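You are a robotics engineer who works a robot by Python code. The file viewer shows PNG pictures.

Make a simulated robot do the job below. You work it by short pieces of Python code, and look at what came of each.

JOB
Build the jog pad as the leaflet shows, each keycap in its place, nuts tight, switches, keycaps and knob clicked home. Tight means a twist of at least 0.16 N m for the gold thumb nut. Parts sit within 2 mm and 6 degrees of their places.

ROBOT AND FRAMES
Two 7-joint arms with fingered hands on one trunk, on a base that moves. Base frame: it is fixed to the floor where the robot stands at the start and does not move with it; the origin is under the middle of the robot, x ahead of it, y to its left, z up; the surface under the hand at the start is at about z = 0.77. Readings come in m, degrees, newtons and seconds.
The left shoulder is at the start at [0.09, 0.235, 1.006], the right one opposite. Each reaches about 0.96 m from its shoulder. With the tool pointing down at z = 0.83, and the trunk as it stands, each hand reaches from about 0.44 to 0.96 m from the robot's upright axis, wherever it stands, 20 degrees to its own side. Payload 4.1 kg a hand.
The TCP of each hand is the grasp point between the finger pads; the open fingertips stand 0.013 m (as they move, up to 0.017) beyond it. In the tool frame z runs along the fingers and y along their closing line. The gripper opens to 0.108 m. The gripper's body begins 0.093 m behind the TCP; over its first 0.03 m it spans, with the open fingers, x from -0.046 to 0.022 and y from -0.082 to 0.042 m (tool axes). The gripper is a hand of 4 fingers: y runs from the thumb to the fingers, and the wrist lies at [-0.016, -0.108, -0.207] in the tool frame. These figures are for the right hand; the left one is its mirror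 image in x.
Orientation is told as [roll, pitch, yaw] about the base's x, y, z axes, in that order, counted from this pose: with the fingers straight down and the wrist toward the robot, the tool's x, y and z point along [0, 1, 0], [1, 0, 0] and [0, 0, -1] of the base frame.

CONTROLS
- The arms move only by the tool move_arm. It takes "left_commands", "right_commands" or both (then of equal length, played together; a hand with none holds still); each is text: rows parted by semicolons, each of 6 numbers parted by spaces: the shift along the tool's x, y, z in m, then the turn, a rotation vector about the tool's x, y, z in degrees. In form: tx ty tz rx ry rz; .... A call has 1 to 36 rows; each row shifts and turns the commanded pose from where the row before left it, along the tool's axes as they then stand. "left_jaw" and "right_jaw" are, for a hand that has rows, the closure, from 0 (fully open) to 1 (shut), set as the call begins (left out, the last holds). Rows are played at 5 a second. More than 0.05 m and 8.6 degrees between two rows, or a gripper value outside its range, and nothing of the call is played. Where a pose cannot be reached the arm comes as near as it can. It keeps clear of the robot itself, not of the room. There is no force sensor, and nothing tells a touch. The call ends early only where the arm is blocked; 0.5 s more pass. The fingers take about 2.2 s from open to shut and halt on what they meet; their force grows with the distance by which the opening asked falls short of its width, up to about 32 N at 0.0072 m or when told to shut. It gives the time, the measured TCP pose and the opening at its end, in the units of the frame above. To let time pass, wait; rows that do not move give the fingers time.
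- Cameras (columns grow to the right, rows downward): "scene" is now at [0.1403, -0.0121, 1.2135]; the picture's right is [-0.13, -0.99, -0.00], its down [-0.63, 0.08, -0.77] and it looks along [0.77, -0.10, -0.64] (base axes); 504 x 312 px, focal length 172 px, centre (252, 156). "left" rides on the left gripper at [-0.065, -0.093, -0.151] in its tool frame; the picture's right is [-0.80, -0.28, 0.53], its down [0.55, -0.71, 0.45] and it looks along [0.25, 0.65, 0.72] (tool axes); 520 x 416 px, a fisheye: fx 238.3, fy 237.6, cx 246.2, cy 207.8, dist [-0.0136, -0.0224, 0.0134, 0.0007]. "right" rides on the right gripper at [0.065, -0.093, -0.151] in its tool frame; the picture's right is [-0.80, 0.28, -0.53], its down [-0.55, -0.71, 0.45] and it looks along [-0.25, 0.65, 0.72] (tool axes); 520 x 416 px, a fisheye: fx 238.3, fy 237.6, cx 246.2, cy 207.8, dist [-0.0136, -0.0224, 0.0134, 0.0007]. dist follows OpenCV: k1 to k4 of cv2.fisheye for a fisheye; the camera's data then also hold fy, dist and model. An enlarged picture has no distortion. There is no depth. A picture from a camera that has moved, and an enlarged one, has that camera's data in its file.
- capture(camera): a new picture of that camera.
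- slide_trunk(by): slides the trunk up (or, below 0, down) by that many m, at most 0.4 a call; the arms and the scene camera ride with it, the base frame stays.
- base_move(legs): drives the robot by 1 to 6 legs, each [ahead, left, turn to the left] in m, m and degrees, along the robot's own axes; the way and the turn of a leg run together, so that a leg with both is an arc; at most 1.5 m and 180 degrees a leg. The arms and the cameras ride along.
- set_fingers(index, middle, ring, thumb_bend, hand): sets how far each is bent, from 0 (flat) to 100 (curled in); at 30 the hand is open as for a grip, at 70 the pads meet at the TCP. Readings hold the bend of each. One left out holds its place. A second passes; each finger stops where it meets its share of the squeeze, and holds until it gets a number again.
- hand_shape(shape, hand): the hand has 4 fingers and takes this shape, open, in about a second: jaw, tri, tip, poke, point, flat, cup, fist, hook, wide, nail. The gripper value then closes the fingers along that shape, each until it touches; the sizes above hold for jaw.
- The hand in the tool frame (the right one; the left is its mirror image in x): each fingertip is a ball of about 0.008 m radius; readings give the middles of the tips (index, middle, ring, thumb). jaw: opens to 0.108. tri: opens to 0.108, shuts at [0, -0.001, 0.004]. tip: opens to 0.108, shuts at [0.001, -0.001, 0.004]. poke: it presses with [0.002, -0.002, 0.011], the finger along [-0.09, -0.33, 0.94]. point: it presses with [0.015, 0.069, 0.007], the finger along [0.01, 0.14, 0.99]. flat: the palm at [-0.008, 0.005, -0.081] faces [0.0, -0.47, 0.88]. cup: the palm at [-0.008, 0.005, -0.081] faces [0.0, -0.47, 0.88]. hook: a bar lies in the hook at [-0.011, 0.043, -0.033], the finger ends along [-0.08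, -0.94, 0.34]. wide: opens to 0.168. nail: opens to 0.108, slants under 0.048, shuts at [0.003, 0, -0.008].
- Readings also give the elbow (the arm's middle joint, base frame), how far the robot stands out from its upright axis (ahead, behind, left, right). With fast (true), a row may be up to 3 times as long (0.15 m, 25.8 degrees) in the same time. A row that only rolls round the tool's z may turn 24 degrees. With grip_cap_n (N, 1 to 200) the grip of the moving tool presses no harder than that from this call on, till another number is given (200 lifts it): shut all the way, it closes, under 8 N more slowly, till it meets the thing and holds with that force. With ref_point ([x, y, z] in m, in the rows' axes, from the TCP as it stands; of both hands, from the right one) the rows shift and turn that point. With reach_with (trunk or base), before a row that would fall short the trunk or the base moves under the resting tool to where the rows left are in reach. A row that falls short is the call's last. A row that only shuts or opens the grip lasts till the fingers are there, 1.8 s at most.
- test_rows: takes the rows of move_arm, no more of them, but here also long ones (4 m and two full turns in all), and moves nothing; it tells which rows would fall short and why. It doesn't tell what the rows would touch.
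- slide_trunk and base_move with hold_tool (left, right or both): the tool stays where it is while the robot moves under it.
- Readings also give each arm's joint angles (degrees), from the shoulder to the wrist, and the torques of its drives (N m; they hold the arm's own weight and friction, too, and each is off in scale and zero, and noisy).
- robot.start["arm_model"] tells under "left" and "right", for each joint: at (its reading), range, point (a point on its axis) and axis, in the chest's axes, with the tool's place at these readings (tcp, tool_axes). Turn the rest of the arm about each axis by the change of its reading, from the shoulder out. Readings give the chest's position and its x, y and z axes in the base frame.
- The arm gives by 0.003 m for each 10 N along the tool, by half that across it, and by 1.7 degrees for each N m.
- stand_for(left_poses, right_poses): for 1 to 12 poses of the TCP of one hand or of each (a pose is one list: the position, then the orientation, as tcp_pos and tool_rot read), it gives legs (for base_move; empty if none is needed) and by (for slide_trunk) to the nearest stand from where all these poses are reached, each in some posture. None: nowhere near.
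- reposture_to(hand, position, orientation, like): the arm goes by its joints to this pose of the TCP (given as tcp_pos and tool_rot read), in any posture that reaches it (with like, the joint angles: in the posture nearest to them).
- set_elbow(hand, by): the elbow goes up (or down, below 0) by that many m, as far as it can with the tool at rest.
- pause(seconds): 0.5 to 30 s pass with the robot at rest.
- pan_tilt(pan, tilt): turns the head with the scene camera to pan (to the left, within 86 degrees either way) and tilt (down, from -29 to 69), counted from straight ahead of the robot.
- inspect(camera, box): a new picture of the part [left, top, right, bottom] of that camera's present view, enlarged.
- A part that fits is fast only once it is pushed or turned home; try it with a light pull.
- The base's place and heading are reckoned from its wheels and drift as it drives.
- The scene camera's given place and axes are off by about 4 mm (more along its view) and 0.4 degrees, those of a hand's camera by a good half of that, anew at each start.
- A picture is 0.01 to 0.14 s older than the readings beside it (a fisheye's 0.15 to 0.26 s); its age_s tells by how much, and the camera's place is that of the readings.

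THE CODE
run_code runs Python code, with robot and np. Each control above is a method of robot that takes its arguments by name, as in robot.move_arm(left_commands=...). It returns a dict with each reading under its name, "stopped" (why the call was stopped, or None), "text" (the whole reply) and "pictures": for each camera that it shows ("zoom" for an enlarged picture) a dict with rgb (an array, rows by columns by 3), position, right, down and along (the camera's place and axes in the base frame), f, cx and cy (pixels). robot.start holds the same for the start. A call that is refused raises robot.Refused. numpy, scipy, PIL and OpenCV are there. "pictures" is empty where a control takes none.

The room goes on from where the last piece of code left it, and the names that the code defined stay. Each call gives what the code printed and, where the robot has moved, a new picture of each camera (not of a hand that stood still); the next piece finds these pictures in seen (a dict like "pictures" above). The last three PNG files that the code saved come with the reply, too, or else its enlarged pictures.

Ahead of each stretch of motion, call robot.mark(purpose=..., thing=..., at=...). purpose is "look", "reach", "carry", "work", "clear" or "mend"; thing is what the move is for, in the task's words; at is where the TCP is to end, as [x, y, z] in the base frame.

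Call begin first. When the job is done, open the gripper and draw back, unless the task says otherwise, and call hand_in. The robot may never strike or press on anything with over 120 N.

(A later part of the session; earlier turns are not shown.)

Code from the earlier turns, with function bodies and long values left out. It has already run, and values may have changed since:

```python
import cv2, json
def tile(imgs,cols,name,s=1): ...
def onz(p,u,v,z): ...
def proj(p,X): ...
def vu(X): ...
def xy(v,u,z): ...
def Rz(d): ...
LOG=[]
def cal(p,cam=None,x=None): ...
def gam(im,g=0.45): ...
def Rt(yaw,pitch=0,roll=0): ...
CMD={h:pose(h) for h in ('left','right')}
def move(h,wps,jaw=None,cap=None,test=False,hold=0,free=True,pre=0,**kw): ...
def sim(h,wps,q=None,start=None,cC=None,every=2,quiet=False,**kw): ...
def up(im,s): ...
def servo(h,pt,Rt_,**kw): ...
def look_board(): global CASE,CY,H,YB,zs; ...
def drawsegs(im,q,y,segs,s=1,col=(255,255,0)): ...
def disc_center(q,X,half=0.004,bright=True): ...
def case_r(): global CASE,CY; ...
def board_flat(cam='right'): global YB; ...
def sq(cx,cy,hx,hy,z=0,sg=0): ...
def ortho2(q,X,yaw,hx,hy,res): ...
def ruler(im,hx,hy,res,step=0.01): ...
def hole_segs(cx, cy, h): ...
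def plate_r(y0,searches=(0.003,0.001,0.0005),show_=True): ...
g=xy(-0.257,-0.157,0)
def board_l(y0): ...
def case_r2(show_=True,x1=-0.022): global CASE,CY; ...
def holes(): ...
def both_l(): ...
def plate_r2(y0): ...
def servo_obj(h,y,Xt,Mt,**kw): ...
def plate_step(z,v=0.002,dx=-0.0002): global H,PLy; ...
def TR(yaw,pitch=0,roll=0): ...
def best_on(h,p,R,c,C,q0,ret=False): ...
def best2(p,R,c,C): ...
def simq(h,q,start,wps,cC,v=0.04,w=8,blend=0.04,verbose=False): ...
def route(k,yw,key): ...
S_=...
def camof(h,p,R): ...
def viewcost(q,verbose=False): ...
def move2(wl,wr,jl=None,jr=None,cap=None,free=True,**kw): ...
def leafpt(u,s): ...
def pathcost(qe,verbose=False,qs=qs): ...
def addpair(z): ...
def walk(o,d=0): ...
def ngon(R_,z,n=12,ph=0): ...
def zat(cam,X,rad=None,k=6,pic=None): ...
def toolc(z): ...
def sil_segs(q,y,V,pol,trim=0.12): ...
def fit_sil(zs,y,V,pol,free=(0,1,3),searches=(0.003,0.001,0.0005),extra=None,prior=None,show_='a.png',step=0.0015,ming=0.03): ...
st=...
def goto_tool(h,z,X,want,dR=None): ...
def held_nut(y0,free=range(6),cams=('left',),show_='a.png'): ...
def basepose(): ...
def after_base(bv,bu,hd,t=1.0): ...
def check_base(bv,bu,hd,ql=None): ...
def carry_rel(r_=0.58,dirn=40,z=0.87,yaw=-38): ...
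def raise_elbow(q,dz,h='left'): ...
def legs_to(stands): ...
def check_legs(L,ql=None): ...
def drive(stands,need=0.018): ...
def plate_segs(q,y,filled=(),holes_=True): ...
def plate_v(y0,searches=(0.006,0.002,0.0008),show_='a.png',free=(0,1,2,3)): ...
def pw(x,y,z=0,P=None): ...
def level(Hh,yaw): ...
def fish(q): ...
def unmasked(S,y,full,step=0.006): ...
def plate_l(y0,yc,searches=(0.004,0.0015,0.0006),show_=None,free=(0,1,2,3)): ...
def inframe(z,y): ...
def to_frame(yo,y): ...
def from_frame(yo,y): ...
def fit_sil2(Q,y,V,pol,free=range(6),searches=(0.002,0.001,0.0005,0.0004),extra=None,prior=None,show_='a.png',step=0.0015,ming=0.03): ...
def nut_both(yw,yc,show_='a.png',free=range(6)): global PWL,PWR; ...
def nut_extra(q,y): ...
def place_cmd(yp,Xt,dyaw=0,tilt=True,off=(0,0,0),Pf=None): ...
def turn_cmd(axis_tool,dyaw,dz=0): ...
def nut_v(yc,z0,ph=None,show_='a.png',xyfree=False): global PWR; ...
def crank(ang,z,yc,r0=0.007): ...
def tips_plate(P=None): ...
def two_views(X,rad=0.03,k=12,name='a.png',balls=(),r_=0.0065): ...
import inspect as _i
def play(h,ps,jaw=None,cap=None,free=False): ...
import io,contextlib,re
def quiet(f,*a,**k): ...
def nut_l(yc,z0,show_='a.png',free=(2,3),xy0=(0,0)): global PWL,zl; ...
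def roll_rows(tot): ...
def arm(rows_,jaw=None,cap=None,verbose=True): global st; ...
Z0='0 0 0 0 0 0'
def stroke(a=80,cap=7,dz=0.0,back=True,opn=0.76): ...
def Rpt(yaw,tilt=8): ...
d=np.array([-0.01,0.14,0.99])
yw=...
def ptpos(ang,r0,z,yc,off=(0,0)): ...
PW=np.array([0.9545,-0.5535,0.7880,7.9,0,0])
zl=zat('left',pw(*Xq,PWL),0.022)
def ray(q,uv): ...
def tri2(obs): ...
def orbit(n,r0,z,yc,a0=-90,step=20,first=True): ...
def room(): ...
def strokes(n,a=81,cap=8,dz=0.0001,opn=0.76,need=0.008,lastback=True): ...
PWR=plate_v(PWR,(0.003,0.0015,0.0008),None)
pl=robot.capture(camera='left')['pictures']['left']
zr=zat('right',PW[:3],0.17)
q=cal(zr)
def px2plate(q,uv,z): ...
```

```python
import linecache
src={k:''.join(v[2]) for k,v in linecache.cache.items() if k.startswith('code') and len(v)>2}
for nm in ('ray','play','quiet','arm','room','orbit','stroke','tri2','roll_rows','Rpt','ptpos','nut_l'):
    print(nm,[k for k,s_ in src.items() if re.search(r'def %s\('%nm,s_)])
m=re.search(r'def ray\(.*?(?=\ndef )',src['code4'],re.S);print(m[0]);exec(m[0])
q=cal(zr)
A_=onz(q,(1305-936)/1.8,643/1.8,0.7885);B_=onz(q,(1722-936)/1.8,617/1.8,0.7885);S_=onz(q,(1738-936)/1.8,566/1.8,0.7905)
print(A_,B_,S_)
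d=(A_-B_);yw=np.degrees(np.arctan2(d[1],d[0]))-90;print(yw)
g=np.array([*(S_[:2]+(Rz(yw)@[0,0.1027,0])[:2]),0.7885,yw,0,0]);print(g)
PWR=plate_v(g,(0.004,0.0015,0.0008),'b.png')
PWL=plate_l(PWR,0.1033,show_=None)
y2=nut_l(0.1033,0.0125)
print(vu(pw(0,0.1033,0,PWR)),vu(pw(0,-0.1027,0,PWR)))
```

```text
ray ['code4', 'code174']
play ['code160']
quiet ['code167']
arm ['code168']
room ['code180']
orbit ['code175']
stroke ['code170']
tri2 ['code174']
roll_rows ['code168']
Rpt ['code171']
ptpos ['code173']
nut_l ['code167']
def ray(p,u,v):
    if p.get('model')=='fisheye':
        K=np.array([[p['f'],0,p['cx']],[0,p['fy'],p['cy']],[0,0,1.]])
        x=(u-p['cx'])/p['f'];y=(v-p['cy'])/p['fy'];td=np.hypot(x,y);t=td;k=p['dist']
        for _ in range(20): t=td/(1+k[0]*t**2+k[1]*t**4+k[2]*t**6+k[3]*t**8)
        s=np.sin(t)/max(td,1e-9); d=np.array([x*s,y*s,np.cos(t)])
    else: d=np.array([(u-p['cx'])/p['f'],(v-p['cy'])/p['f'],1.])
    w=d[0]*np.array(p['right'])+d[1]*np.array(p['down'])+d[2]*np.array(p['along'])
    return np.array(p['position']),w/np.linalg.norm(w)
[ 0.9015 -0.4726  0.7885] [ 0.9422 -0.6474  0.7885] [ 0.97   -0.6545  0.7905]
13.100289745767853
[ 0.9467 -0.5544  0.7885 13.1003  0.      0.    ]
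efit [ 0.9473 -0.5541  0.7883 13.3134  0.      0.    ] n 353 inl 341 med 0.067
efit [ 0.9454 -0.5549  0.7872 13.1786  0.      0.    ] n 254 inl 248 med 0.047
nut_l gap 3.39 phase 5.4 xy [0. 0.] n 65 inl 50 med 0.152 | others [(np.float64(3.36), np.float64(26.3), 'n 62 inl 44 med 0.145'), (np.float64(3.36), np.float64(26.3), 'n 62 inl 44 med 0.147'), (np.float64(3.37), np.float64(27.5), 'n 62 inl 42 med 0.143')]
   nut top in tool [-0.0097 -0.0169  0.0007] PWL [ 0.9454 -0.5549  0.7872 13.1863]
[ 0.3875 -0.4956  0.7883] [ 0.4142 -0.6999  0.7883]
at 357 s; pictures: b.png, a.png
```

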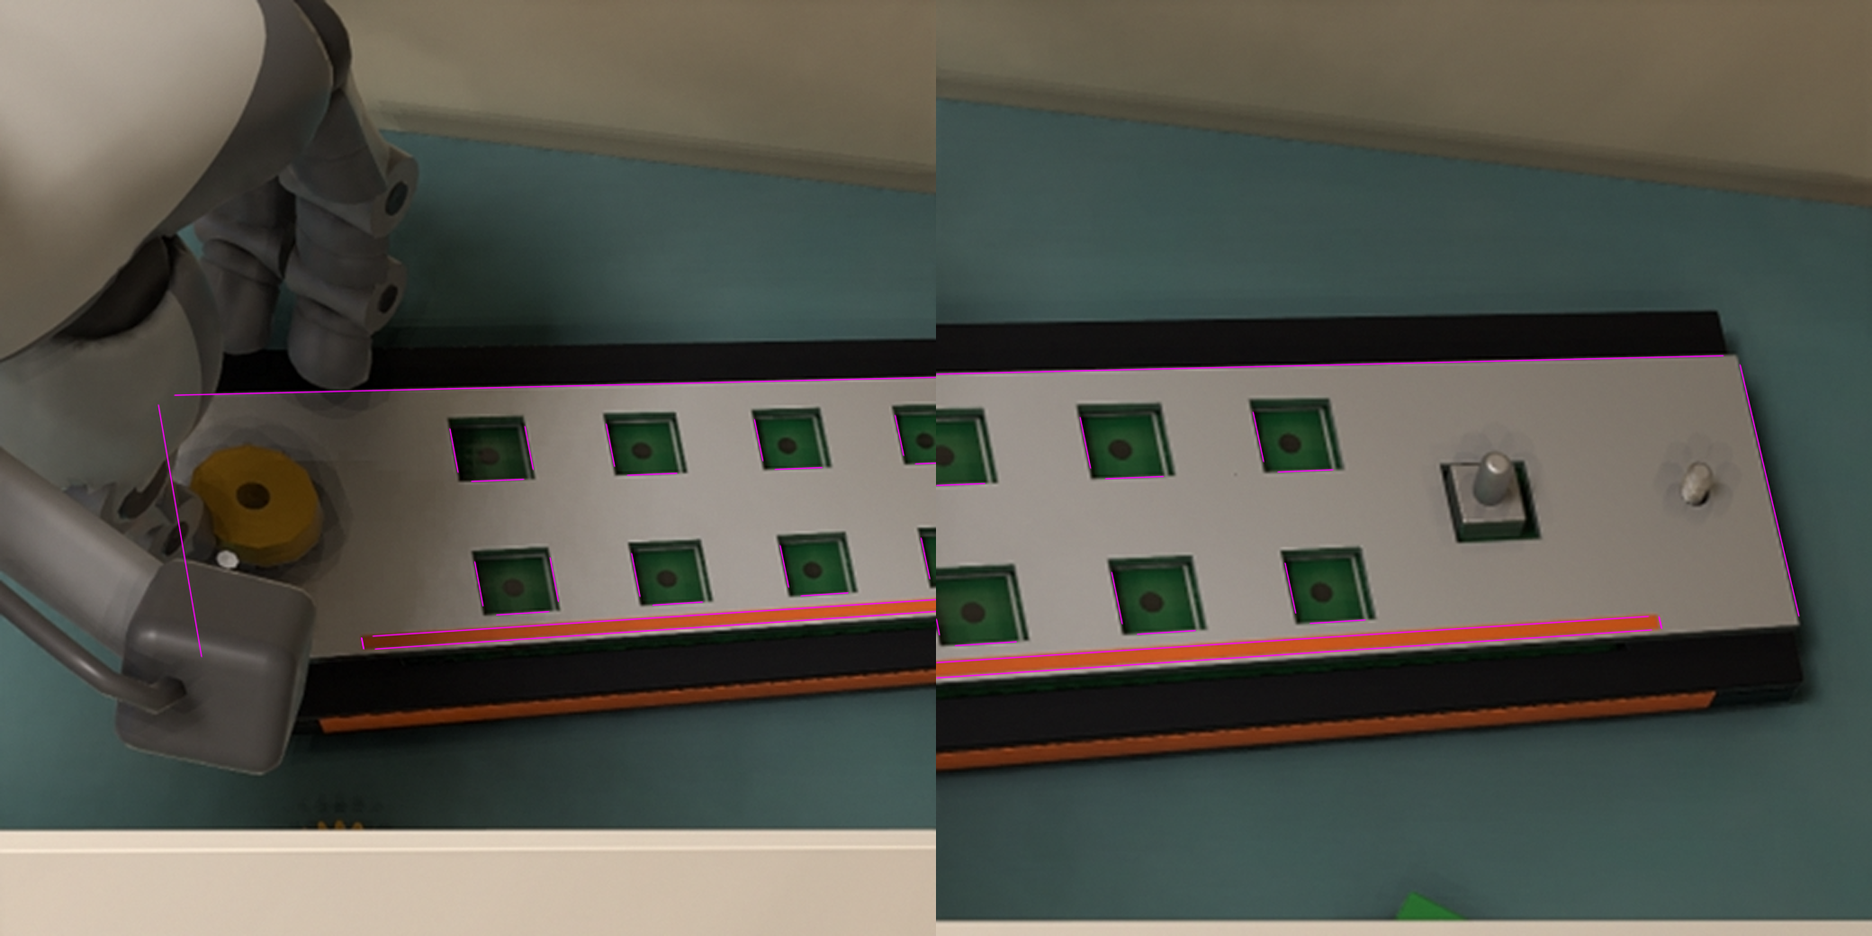

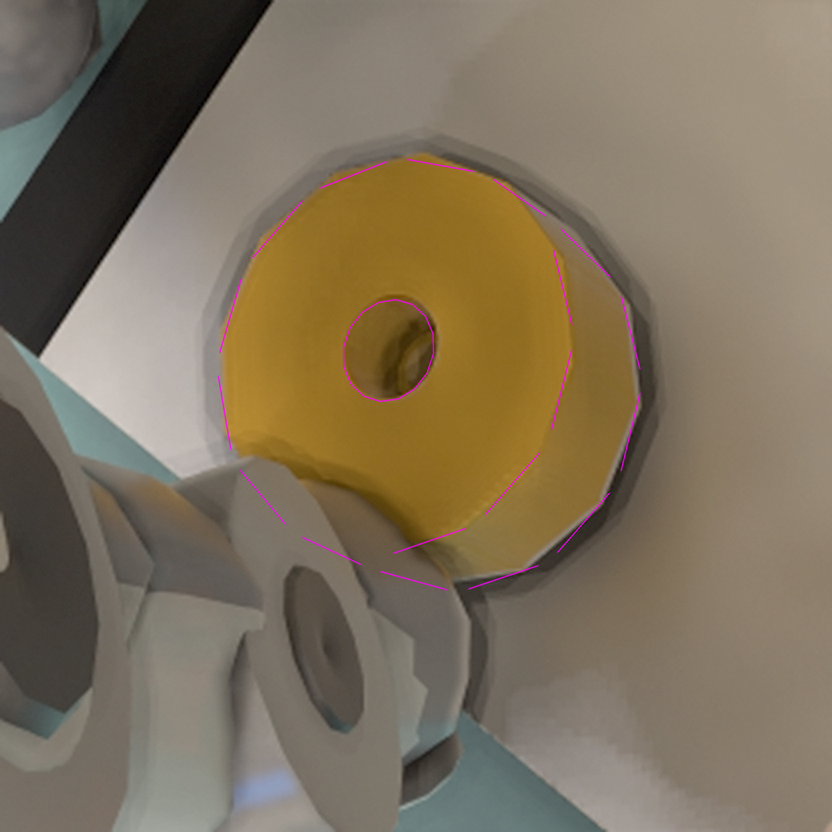

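```python
PW=PWR.copy();CY=13.3
z1=robot.inspect(camera='scene',box=[175,60,245,135])['pictures']['zoom']
pr=robot.capture(camera='right')['pictures']['right']
tile([up(z1['rgb'],2),up(pr['rgb'],2)],2,'a.png',0.9)
import os;print([f for f in os.listdir('.')][:50])
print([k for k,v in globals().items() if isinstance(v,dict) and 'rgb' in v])
```

```text
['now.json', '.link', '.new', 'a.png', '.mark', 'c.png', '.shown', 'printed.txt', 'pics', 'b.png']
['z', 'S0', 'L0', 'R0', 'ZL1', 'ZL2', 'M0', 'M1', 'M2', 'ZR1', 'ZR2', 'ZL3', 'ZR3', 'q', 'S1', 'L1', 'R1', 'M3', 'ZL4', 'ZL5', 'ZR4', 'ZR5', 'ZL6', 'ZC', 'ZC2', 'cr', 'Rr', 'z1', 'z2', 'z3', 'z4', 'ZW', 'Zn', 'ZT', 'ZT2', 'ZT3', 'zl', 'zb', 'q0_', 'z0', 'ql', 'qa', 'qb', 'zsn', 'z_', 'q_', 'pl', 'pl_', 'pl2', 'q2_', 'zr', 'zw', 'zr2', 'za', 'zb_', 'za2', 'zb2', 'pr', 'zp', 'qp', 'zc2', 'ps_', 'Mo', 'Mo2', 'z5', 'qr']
at 357 s; pictures: a.png
```

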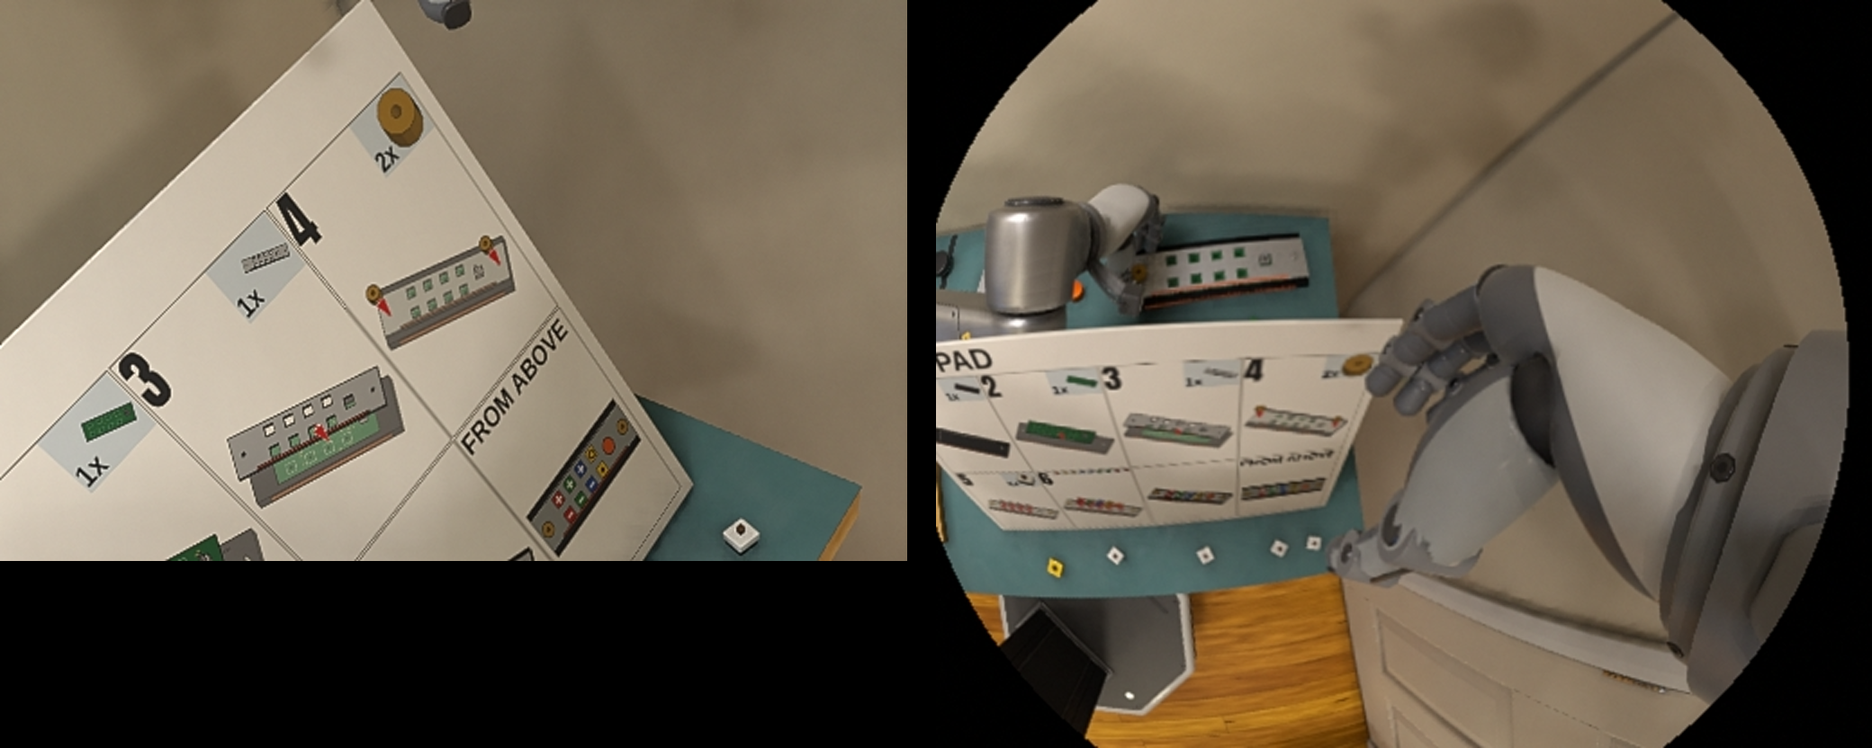

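```python
def insp(cam,box): return robot.inspect(camera=cam,box=[int(b) for b in box])['pictures']['zoom']
a=insp('right',[215,185,255,220]);b=insp('right',[110,255,175,295]);c=insp('scene',[195,68,215,84]);d_=insp('scene',[185,125,230,165])
tile([up(gam(x['rgb'],0.8),2) for x in (a,b,c,d_)],2,'a.png',0.9)
```

```text
at 357 s; pictures: a.png
```

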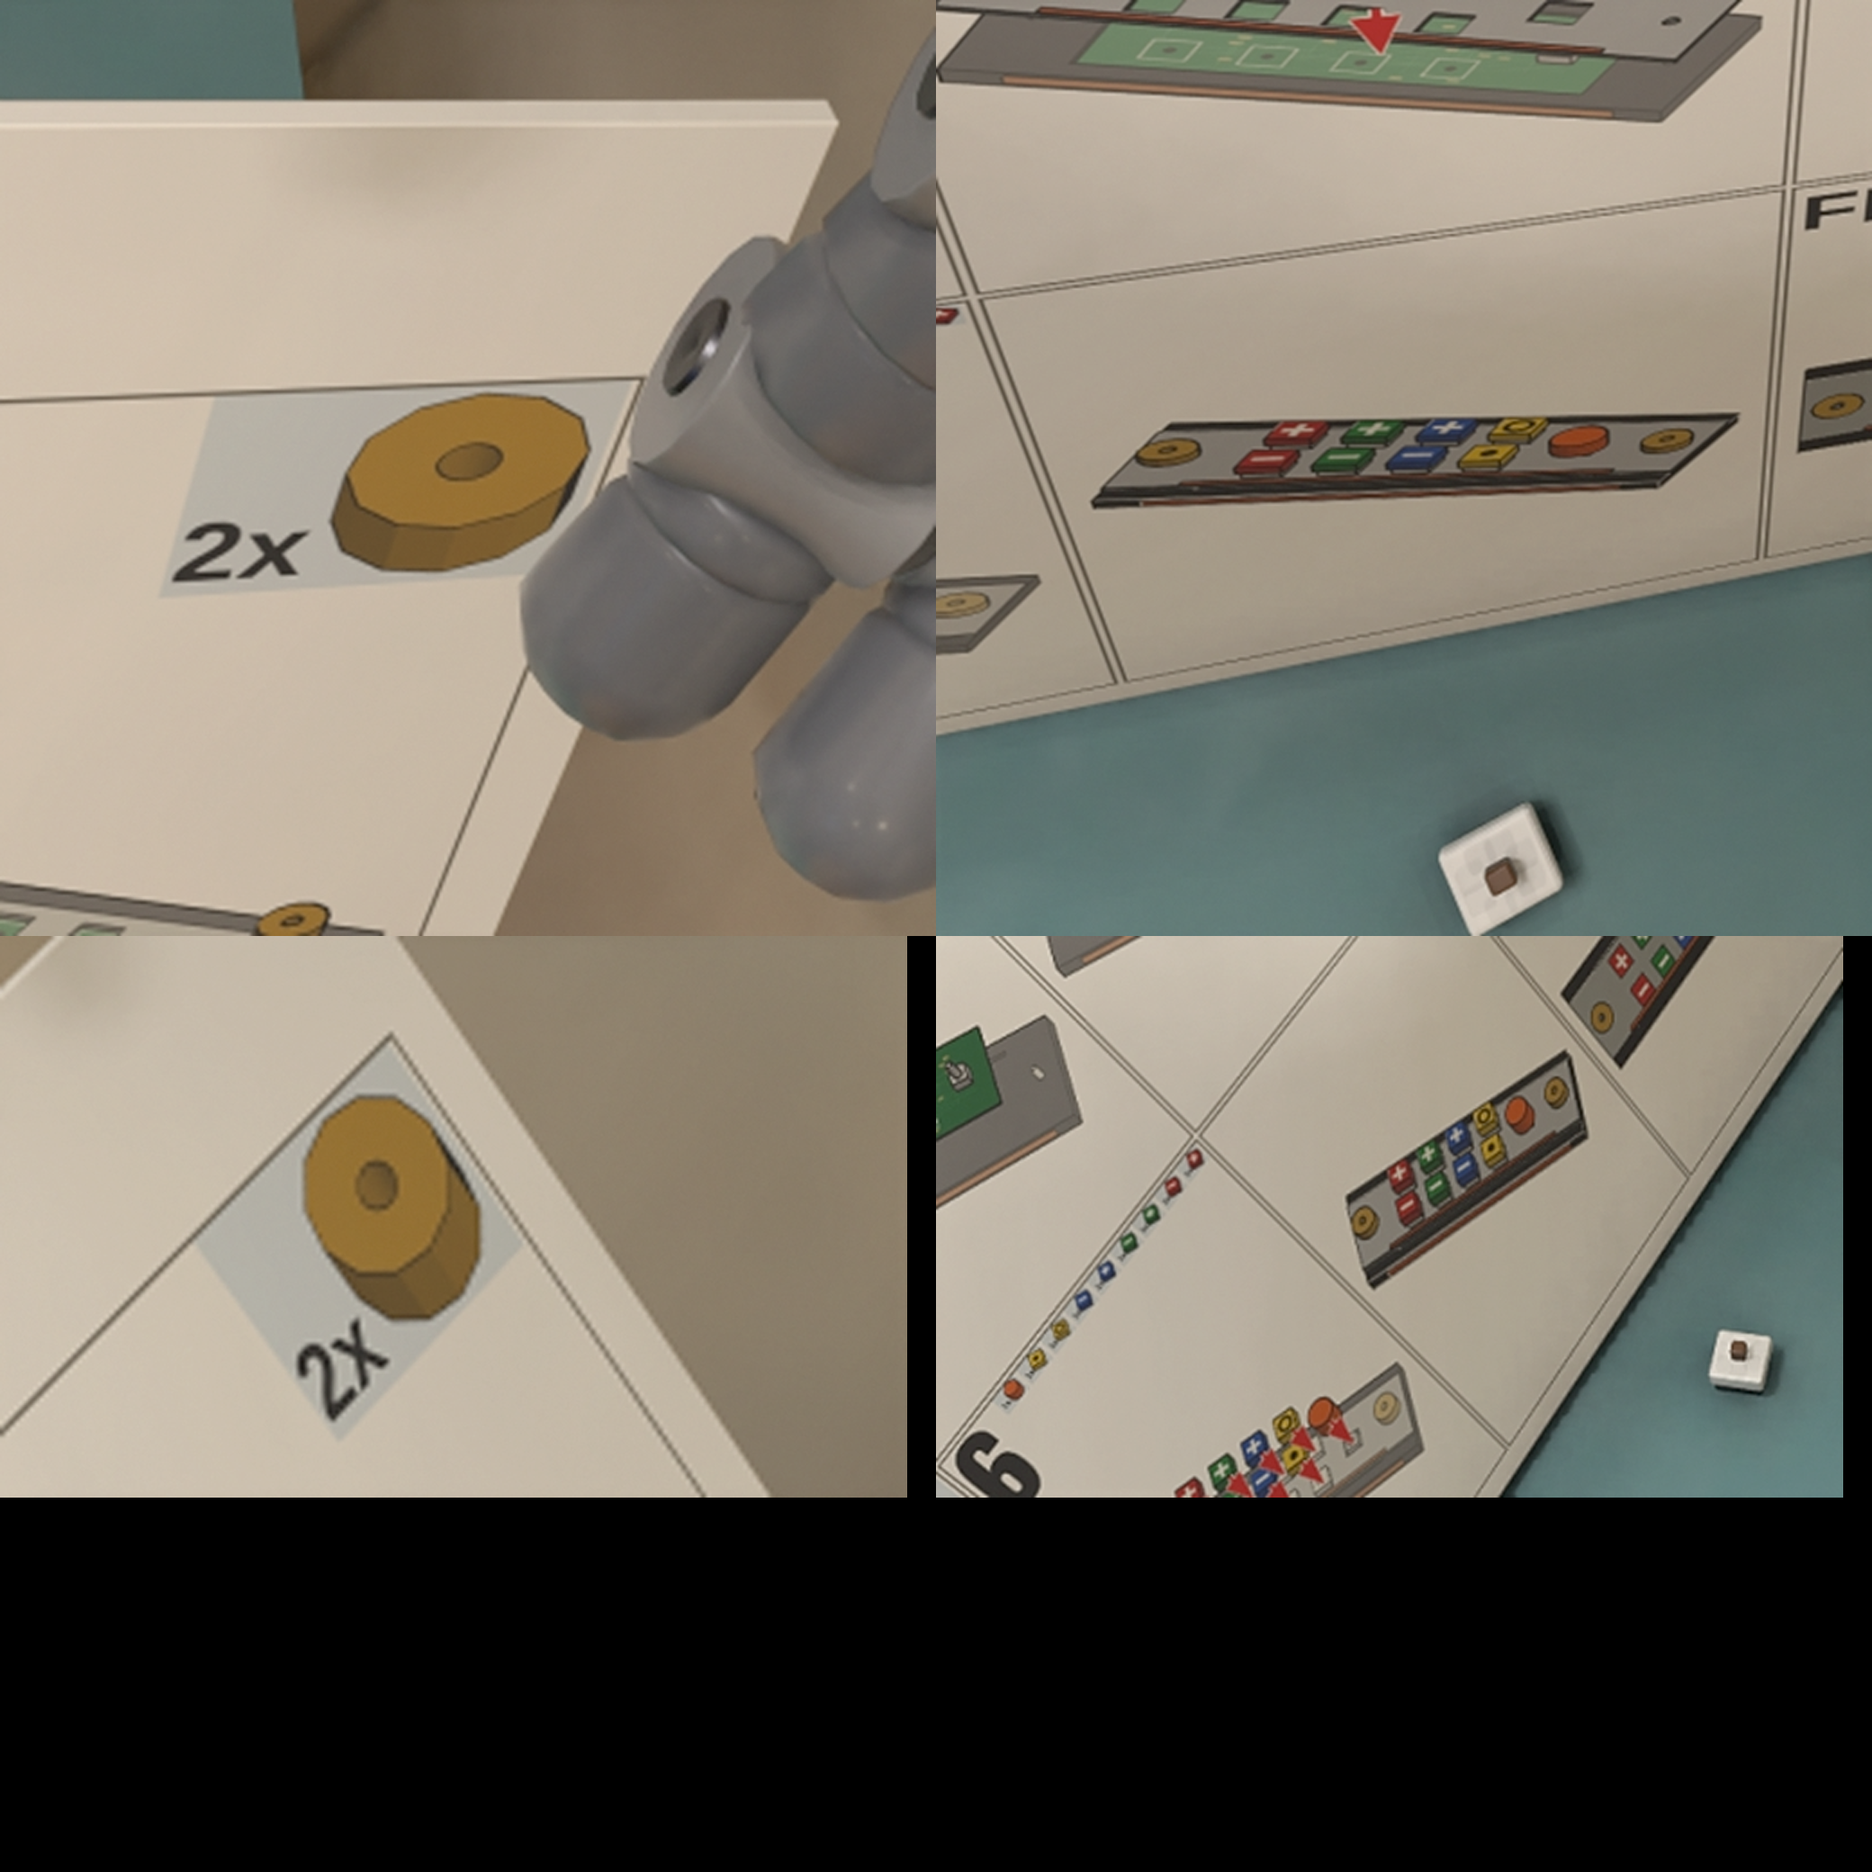

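```python
pt,Rt_=toolc(zl);Xn=from_frame(y2,PWL)[:3];print(Xn,pt,CMD['left'][0],pw(0,0.1033,0.0134,PWR))
XA=np.array([*((Xn+pw(0,0.1033,0,PWR))[:2]/2),0.7880]);print(XA,vu(XA))
pc,Rc=CMD['left']
w=[(pc+[-0.001,0,0],Rt(-40)),(pc+(XA+[0,0,0.0125]-pc)*0.25,Rt(-62)),(XA+[0,0,0.0125],Rt(-62))]
q,e=sim('left',w,v=0.008,w=8,blend=0.003,every=2)
sim('left',[(e[0],Rt(-20))],q=q,start=e,every=1,w=6)
sim('left',[(e[0],Rt(-125))],q=q,start=e,every=1,w=8)
```

```text
[ 0.9218 -0.4543  0.8006] [ 0.9407 -0.4497  0.8011] [ 0.9403 -0.4512  0.8   ] [ 0.9235 -0.4535  0.8017]
[ 0.9226 -0.4539  0.788 ] [ 0.3866 -0.4959  0.788 ]
0 [ 0.404 -0.495  0.8  ] [ 23  46 -39 112  15 -88  76] ((0.011, 'leaf'), (0.029, 'leaf'), (0.02, 'back')) 
2 [ 0.404 -0.495  0.8  ] [ 22  50 -39 113  19 -78  67] ((0.023, 'leaf'), (0.044, 'leaf'), (0.021, 'back')) 
4 [ 0.402 -0.495  0.8  ] [ 22  55 -40 113  27 -67  55] ((0.037, 'g1'), (0.065, 'leaf'), (0.026, 'back')) 
6 [ 0.4   -0.495  0.8  ] [ 24  60 -42 113  36 -56  41] ((0.052, 'leaf'), (0.089, 'back'), (0.037, 'back')) 
8 [ 0.389 -0.496  0.8  ] [ 23  60 -42 114  36 -57  41] ((0.044, 'leaf'), (0.08, 'leaf'), (0.049, 'back')) 
9 [ 0.387 -0.496  0.8  ] [ 23  60 -42 114  35 -57  41] ((0.042, 'leaf'), (0.078, 'leaf'), (0.051, 'back')) 
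rows 10 worst (0.011, 'leaf', 0, 0) end [ 23  60 -42 114  35 -57  41] 
0 [ 0.387 -0.496  0.8  ] [ 23  59 -42 115  34 -59  43] ((0.04, 'leaf'), (0.074, 'leaf'), (0.05, 'back')) 
1 [ 0.387 -0.496  0.8  ] [ 23  58 -41 115  31 -61  47] ((0.035, 'leaf'), (0.066, 'leaf'), (0.047, 'back')) 
2 [ 0.387 -0.496  0.8  ] [ 22  56 -41 115  27 -65  52] ((0.028, 'g1'), (0.057, 'leaf'), (0.044, 'back')) 
3 [ 0.387 -0.496  0.8  ] [ 22  54 -40 115  24 -69  57] ((0.021, 'g1'), (0.048, 'leaf'), (0.042, 'back')) 
4 [ 0.387 -0.496  0.8  ] [ 22  52 -40 115  22 -73  61] ((0.015, 'g1'), (0.039, 'leaf'), (0.04, 'back')) 
5 [ 0.387 -0.496  0.8  ] [ 22  51 -40 115  19 -77  65] ((0.011, 'g1'), (0.032, 'leaf'), (0.038, 'back')) 
6 [ 0.387 -0.496  0.8  ] [ 22  49 -40 115  17 -81  69] ((0.006, 'leaf'), (0.025, 'leaf'), (0.037, 'back')) 
7 [ 0.387 -0.496  0.8  ] [ 22  47 -40 114  15 -85  73] ((0.001, 'leaf'), (0.02, 'leaf'), (0.037, 'back')) 
8 [ 0.387 -0.496  0.8  ] [ 23  46 -40 114  14 -88  75] ((-0.002, 'leaf'), (0.016, 'leaf'), (0.037, 'back')) 
9 [ 0.387 -0.496  0.8  ] [ 23  45 -40 114  14 -89  76] ((-0.003, 'leaf'), (0.015, 'leaf'), (0.037, 'back')) 
rows 10 worst (-0.003, 'leaf', 0, 9) end [ 23  45 -40 114  14 -89  76] 
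0 [ 0.387 -0.496  0.8  ] [ 24  60 -43 114  38 -55  38] ((0.046, 'leaf'), (0.084, 'leaf'), (0.054, 'back')) 
1 [ 0.387 -0.496  0.8  ] [ 25  62 -44 113  43 -51  31] ((0.052, 'leaf'), (0.084, 'back'), (0.059, 'back')) 
2 [ 0.387 -0.496  0.8  ] [ 28  64 -46 112  51 -47  21] ((0.059, 'leaf'), (0.071, 'back'), (0.066, 'back')) 
3 [ 0.387 -0.496  0.8  ] [ 31  66 -49 110  61 -44   9] ((0.059, 'chart'), (0.057, 'back'), (0.064, 'back')) 
4 [ 0.387 -0.496  0.8  ] [ 34  67 -51 109  71 -43  -3] ((0.056, 'chart'), (0.044, 'back'), (0.054, 'back')) 
5 [ 0.387 -0.496  0.8  ] [ 36  67 -52 106  81 -44 -17] ((0.053, 'chart'), (0.03, 'back'), (0.044, 'back')) 
6 [ 0.387 -0.496  0.8  ] [ 38  67 -52 103  89 -47 -30] ((0.051, 'chart'), (0.015, 'back'), (0.035, 'back')) 
7 [ 0.387 -0.496  0.8  ] [ 40  66 -51 100  96 -51 -41] ((0.051, 'chart'), (0.003, 'back'), (0.026, 'back')) 
8 [ 0.387 -0.496  0.8  ] [ 41  64 -51  97 100 -55 -49] ((0.05, 'back'), (-0.006, 'back'), (0.021, 'back')) 
9 [ 0.387 -0.496  0.8  ] [ 41  64 -51  96 101 -57 -52] ((0.049, 'back'), (-0.009, 'back'), (0.019, 'back')) 
rows 10 worst (-0.009, 'back', 1, 9) end [ 41  64 -51  96 101 -57 -52]
at 357 s; pictures: none, as the robot has not moved
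```

```python
robot.mark(purpose='mend',thing='gold thumb nut',at=[float(x) for x in w[-1][0]])
w=[(pc+[-0.001,0,0],Rt(-40)),(pc+(XA+[0,0,0.0125]-pc)*0.25,Rt(-60)),(XA+[0,0,0.0125],Rt(-58))]
move('left',w,v=0.008,w=8,blend=0.003,free=False,jaw=0.72)
y2=nut_l(0.1033,0.0134,show_=None)
ynp,Hn,zl=nut_both(from_frame(y2,PWL),0.1033,free=(0,1,2,3))
print(st['left_fingertips'],st['left_joint torques'])
```

```text
t 360.4 stopped None base [0.2773, -0.2338, -47.2] chest [0.283, -0.2316, 1.1987]
left [0.9222, -0.4541, 0.8004] vu [ 0.3862 -0.496   0.8004] [-0.1, 0.0, -57.9] w 0.0284 q [22.4, 58.7, -41.6, 114.7, 32.2, -59.2, 45.4]
  rows 10 err mm [-0.4 -0.2 -0.1] deg [-0.05  0.08  0.1 ] [59.0, 59.0, 95.0, 60.0]
nut_l gap 3.60 phase 2.4 xy [0. 0.] n 70 inl 49 med 0.13 | others [(np.float64(3.54), np.float64(25.7), 'n 67 inl 49 med 0.134'), (np.float64(3.54), np.float64(25.4), 'n 67 inl 48 med 0.138'), (np.float64(3.54), np.float64(0.3), 'n 67 inl 48 med 0.154')]
   nut top in tool [ 0.0003  0.0003 -0.0004] PWL [ 0.9471 -0.5547  0.788  12.8998]
efit [ 0.9471 -0.5548  0.788  12.9041  0.      0.    ] n 206 inl 200 med 0.022
efit [ 0.9472 -0.5559  0.7882 12.6629  0.      0.    ] n 357 inl 352 med 0.073
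efit [-0.0002  0.1032  0.0137 -3.1804  0.      0.    ] n 111 inl 79 med 0.077
nut bottom rel stud (mm) [-0.21 -0.08  3.72] axis [0. 0.] phase -3.2 in tool [ 0.0001  0.0003 -0.0004]
[[-0.009, 0.0225, 0.0038], [0.0092, 0.0228, 0.0039], [0.0275, -0.0077, -0.0599], [0.0002, -0.0229, 0.0034]] [15.48, 11.07, 7.88, 5.99, -1.18, 0.85, 0.24]
at 360 s; pictures: scene, left, a.png
```

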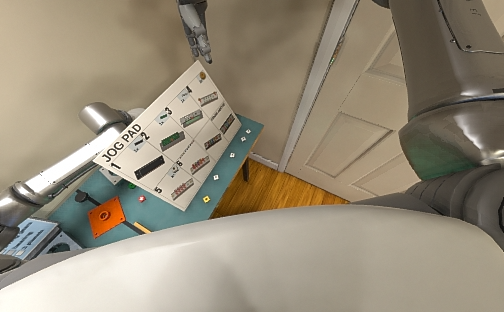

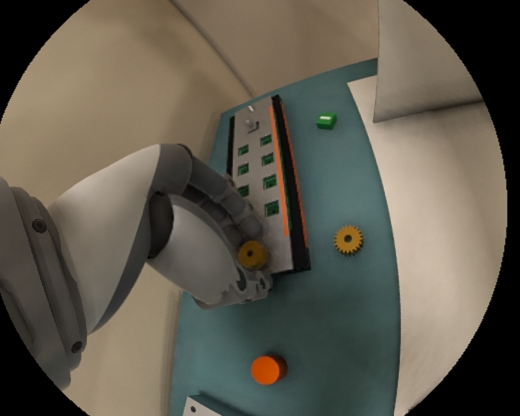

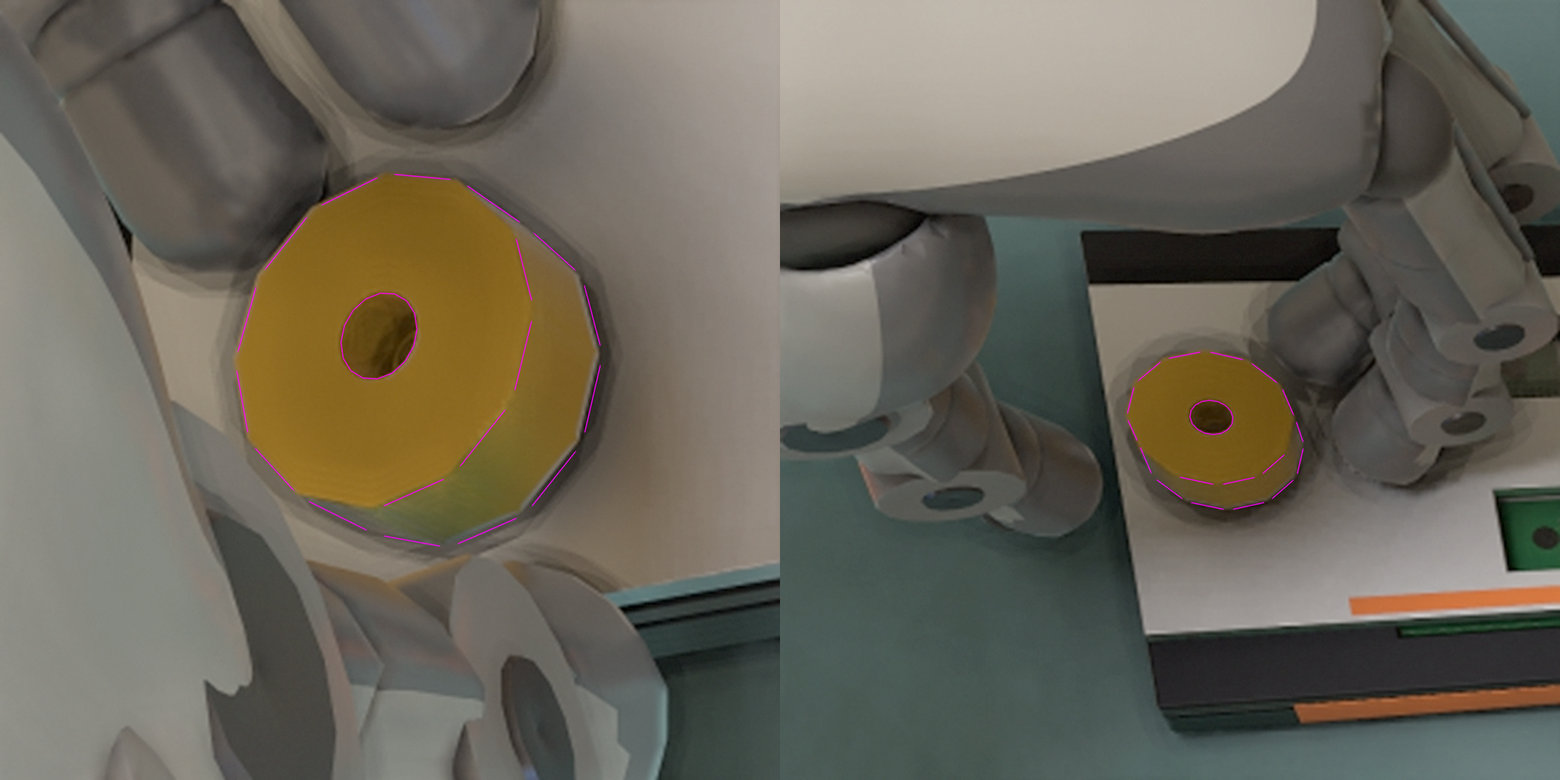

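```python
def handzoom(): return insp('left',[222,225,282,285])
robot.mark(purpose='work',thing='gold thumb nut',at=[float(x) for x in CMD['left'][0]])
H=[]
arm(Z0,1.0,8);H.append(handzoom());print(st['left_fingertips'],st['left_joint torques'])
arm(roll_rows(15));H.append(handzoom());print(st['left_fingertips'],st['left_joint torques'])
arm(roll_rows(30));H.append(handzoom());print(st['left_fingertips'],st['left_joint torques'])
tile([up(gam(x['rgb'],0.6),2) for x in H],3,'a.png',0.62)
PWR=plate_v(PWR,(0.003,0.0015,0.0008),None)
```

```text
t 361.9 None [0.9222, -0.4542, 0.8001] [-0.1, -0.1, -57.9] w 0.0138 [65.0, 64.0, 98.0, 65.0] tq [-0.95, 0.7, 0.14] q [ 22  59 -42 115  32 -59  45]
[[-0.009, 0.0154, 0.0036], [0.0092, 0.0153, 0.0054], [0.0274, -0.0084, -0.0653], [-0.0003, -0.0148, 0.0032]] [15.97, 10.79, 7.47, 5.92, -0.95, 0.7, 0.14]
t 362.6 None [0.9225, -0.4538, 0.8004] [0.4, -0.2, -72.8] w 0.0126 [64.0, 64.0, 100.0, 65.0] tq [-0.92, 0.99, 0.1] q [ 25  63 -44 113  44 -50  29]
[[-0.009, 0.0154, 0.0036], [0.0092, 0.0153, 0.0054], [0.0269, -0.006, -0.0707], [-0.0003, -0.0148, 0.0032]] [16.53, 12.03, 7.58, 5.25, -0.92, 0.99, 0.1]
t 363.4 None [0.9241, -0.4551, 0.8006] [0.1, -0.2, -103.0] w 0.0131 [65.0, 65.0, 100.0, 65.0] tq [0.25, 0.74, 0.23] q [ 36  68 -52 106  82 -43 -19]
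[[-0.0089, 0.0137, 0.0046], [0.0103, 0.0141, 0.0047], [0.0268, -0.0052, -0.0721], [-0.0003, -0.0148, 0.0032]] [18.14, 11.23, 8.36, 5.09, 0.25, 0.74, 0.23]
efit [ 0.9466 -0.5558  0.7893 12.8405  0.      0.    ] n 343 inl 324 med 0.087
at 363 s; pictures: scene, left, a.png
```

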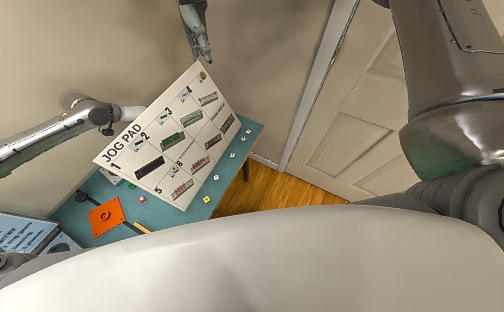

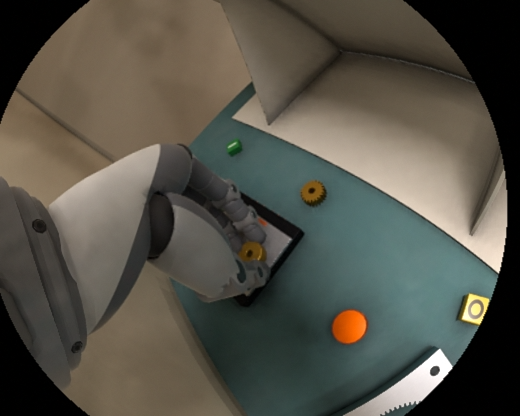

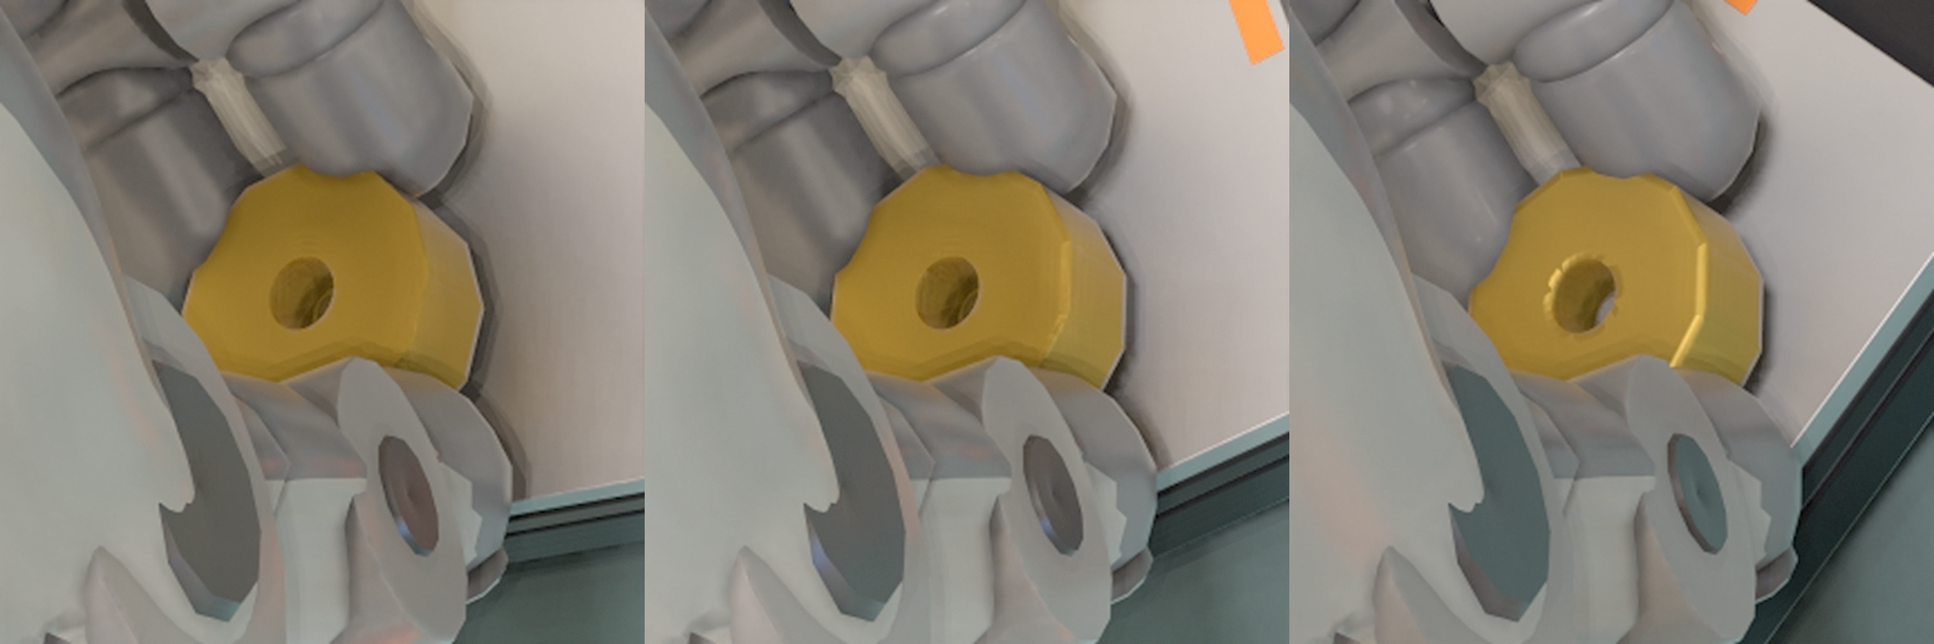

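```python
arm(Z0+'; '+roll_rows(-60),0.76)
y2=nut_l(0.1033,0.0136,show_=None)
H=[]
arm(Z0,1.0,20);H.append(handzoom());print(st['left_fingertips'],st['left_joint torques'])
arm('0 0 0 0 0 7; 0 0 0 0 0 8');H.append(handzoom());print(st['left_fingertips'],st['left_joint torques'])
tile([up(gam(x['rgb'],0.6),2) for x in H],3,'a.png',0.62)
PWR=plate_v(PWR,(0.003,0.0015,0.0008),None)
```

```text
t 365.6 None [0.9229, -0.4545, 0.7997] [-0.6, -0.1, -42.6] w 0.0249 [61.0, 60.0, 95.0, 61.0] tq [-1.3, 0.59, 0.17] q [ 22  56 -42 116  23 -69  62]
nut_l gap 7.47 phase 19.9 xy [0. 0.] n 46 inl 19 med 0.293 | others [(np.float64(7.11), np.float64(10.7), 'n 47 inl 18 med 0.317'), (np.float64(7.13), np.float64(8.3), 'n 46 inl 18 med 0.349'), (np.float64(7.27), np.float64(17.5), 'n 46 inl 17 med 0.35')]
   nut top in tool [-0.0029 -0.0003 -0.0052] PWL [ 0.9478 -0.5552  0.7884 14.86  ]
t 367.0 None [0.9231, -0.4535, 0.801] [-0.1, 0.0, -43.0] w 0.014 [64.0, 66.0, 99.0, 66.0] tq [-1.21, 0.75, 0.3] q [ 22  56 -43 116  23 -69  62]
[[-0.0085, 0.0154, 0.0041], [0.0099, 0.0137, 0.0043], [0.0261, -0.0073, -0.0668], [-0.0005, -0.014, 0.0027]] [16.58, 10.07, 7.76, 6.87, -1.21, 0.75, 0.3]
t 367.9 None [0.9238, -0.4543, 0.7994] [0.1, 0.0, -57.8] w 0.0121 [64.0, 66.0, 100.0, 66.0] tq [-1.11, 1.64, 0.22] q [ 24  60 -44 115  32 -58  48]
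[[-0.0097, 0.0155, 0.0041], [0.0095, 0.0126, 0.0037], [0.0272, -0.0049, -0.0712], [-0.0004, -0.0128, 0.0026]] [17.75, 10.03, 8.54, 6.51, -1.11, 1.64, 0.22]
efit [ 0.9471 -0.5565  0.7894 12.8904  0.      0.    ] n 357 inl 343 med 0.094
at 368 s; pictures: scene, left, a.png
```

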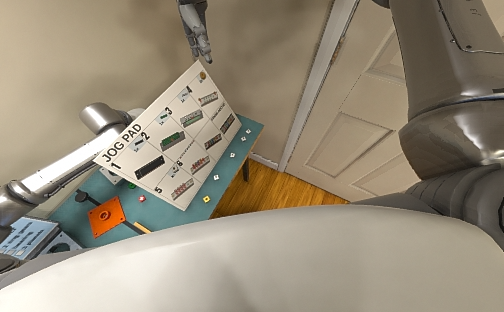

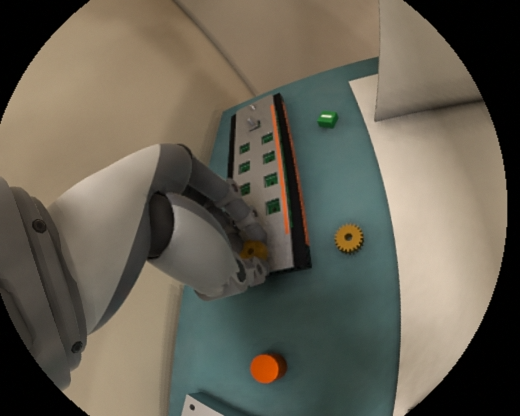

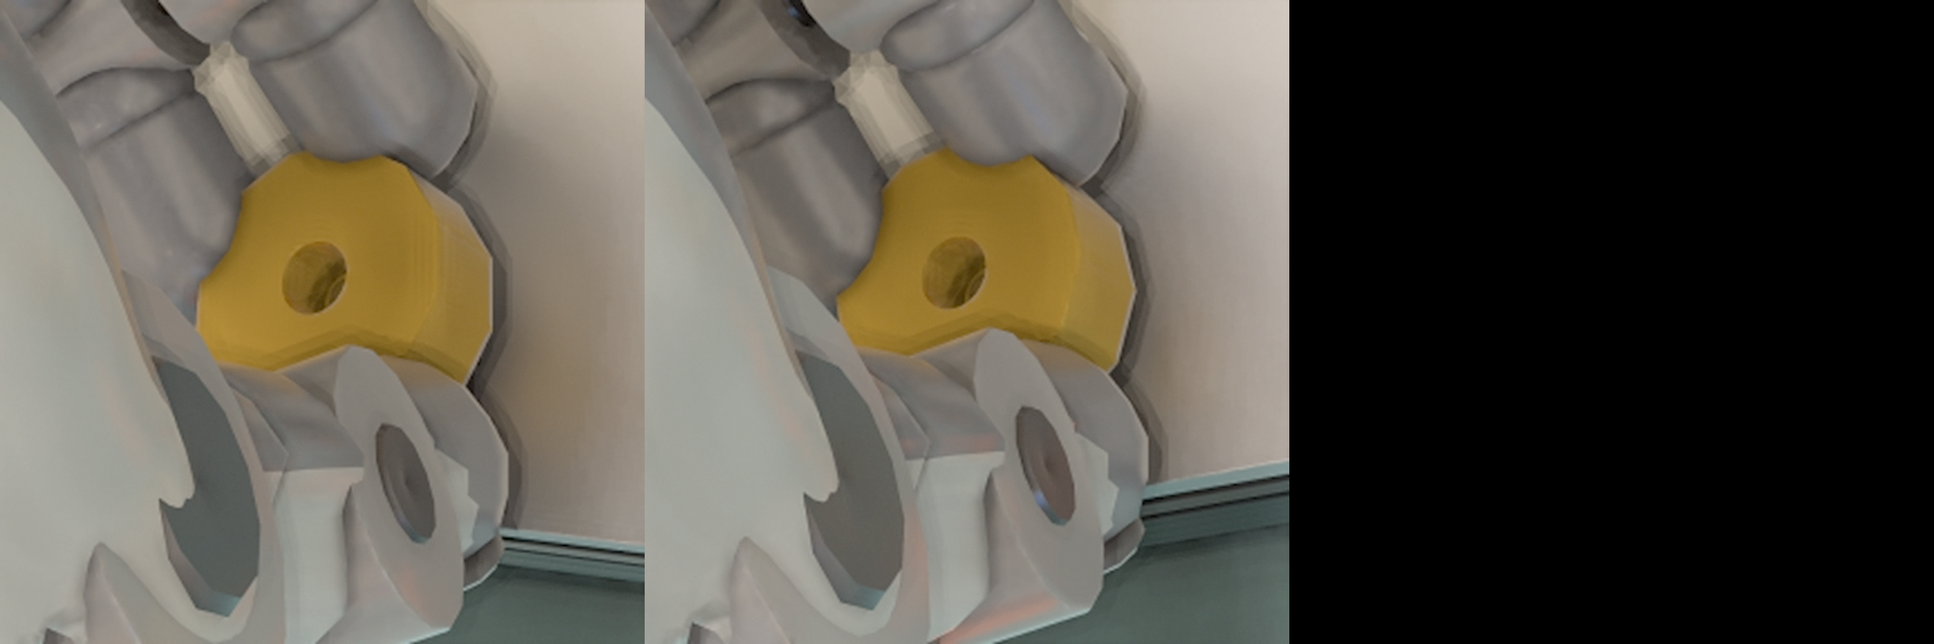

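```python
def leafpt(u,s): 
    v=0.093+s*0.143/0.302;z=0.77+s*0.266/0.302;return xy(v,u,z)
pr=robot.capture(camera='right')['pictures']['right'];ps_=robot.capture(camera='scene')['pictures']['scene']
def rect(q,u0,u1,s0_,s1_,res=0.00006):
    U,S=np.meshgrid(np.arange(u0,u1,-res),np.arange(s1_,s0_,-res));P0=leafpt(0,0);du=leafpt(1,0)-P0;ds=leafpt(0,1)-P0
    X=P0+U[...,None]*du+S[...,None]*ds;uv=proj(q,X.reshape(-1,3)).reshape(*U.shape,2).astype(np.float32)
    return cv2.remap(q['rgb'],uv[...,0],uv[...,1],cv2.INTER_CUBIC)
a=rect(cal(pr,'right'),-0.27,-0.73,0,0.31,0.0005);b=rect(cal(ps_,'scene'),-0.27,-0.73,0,0.31,0.0005)
tile([a,b],2,'a.png',1)
```

```text
at 368 s; pictures: a.png
```

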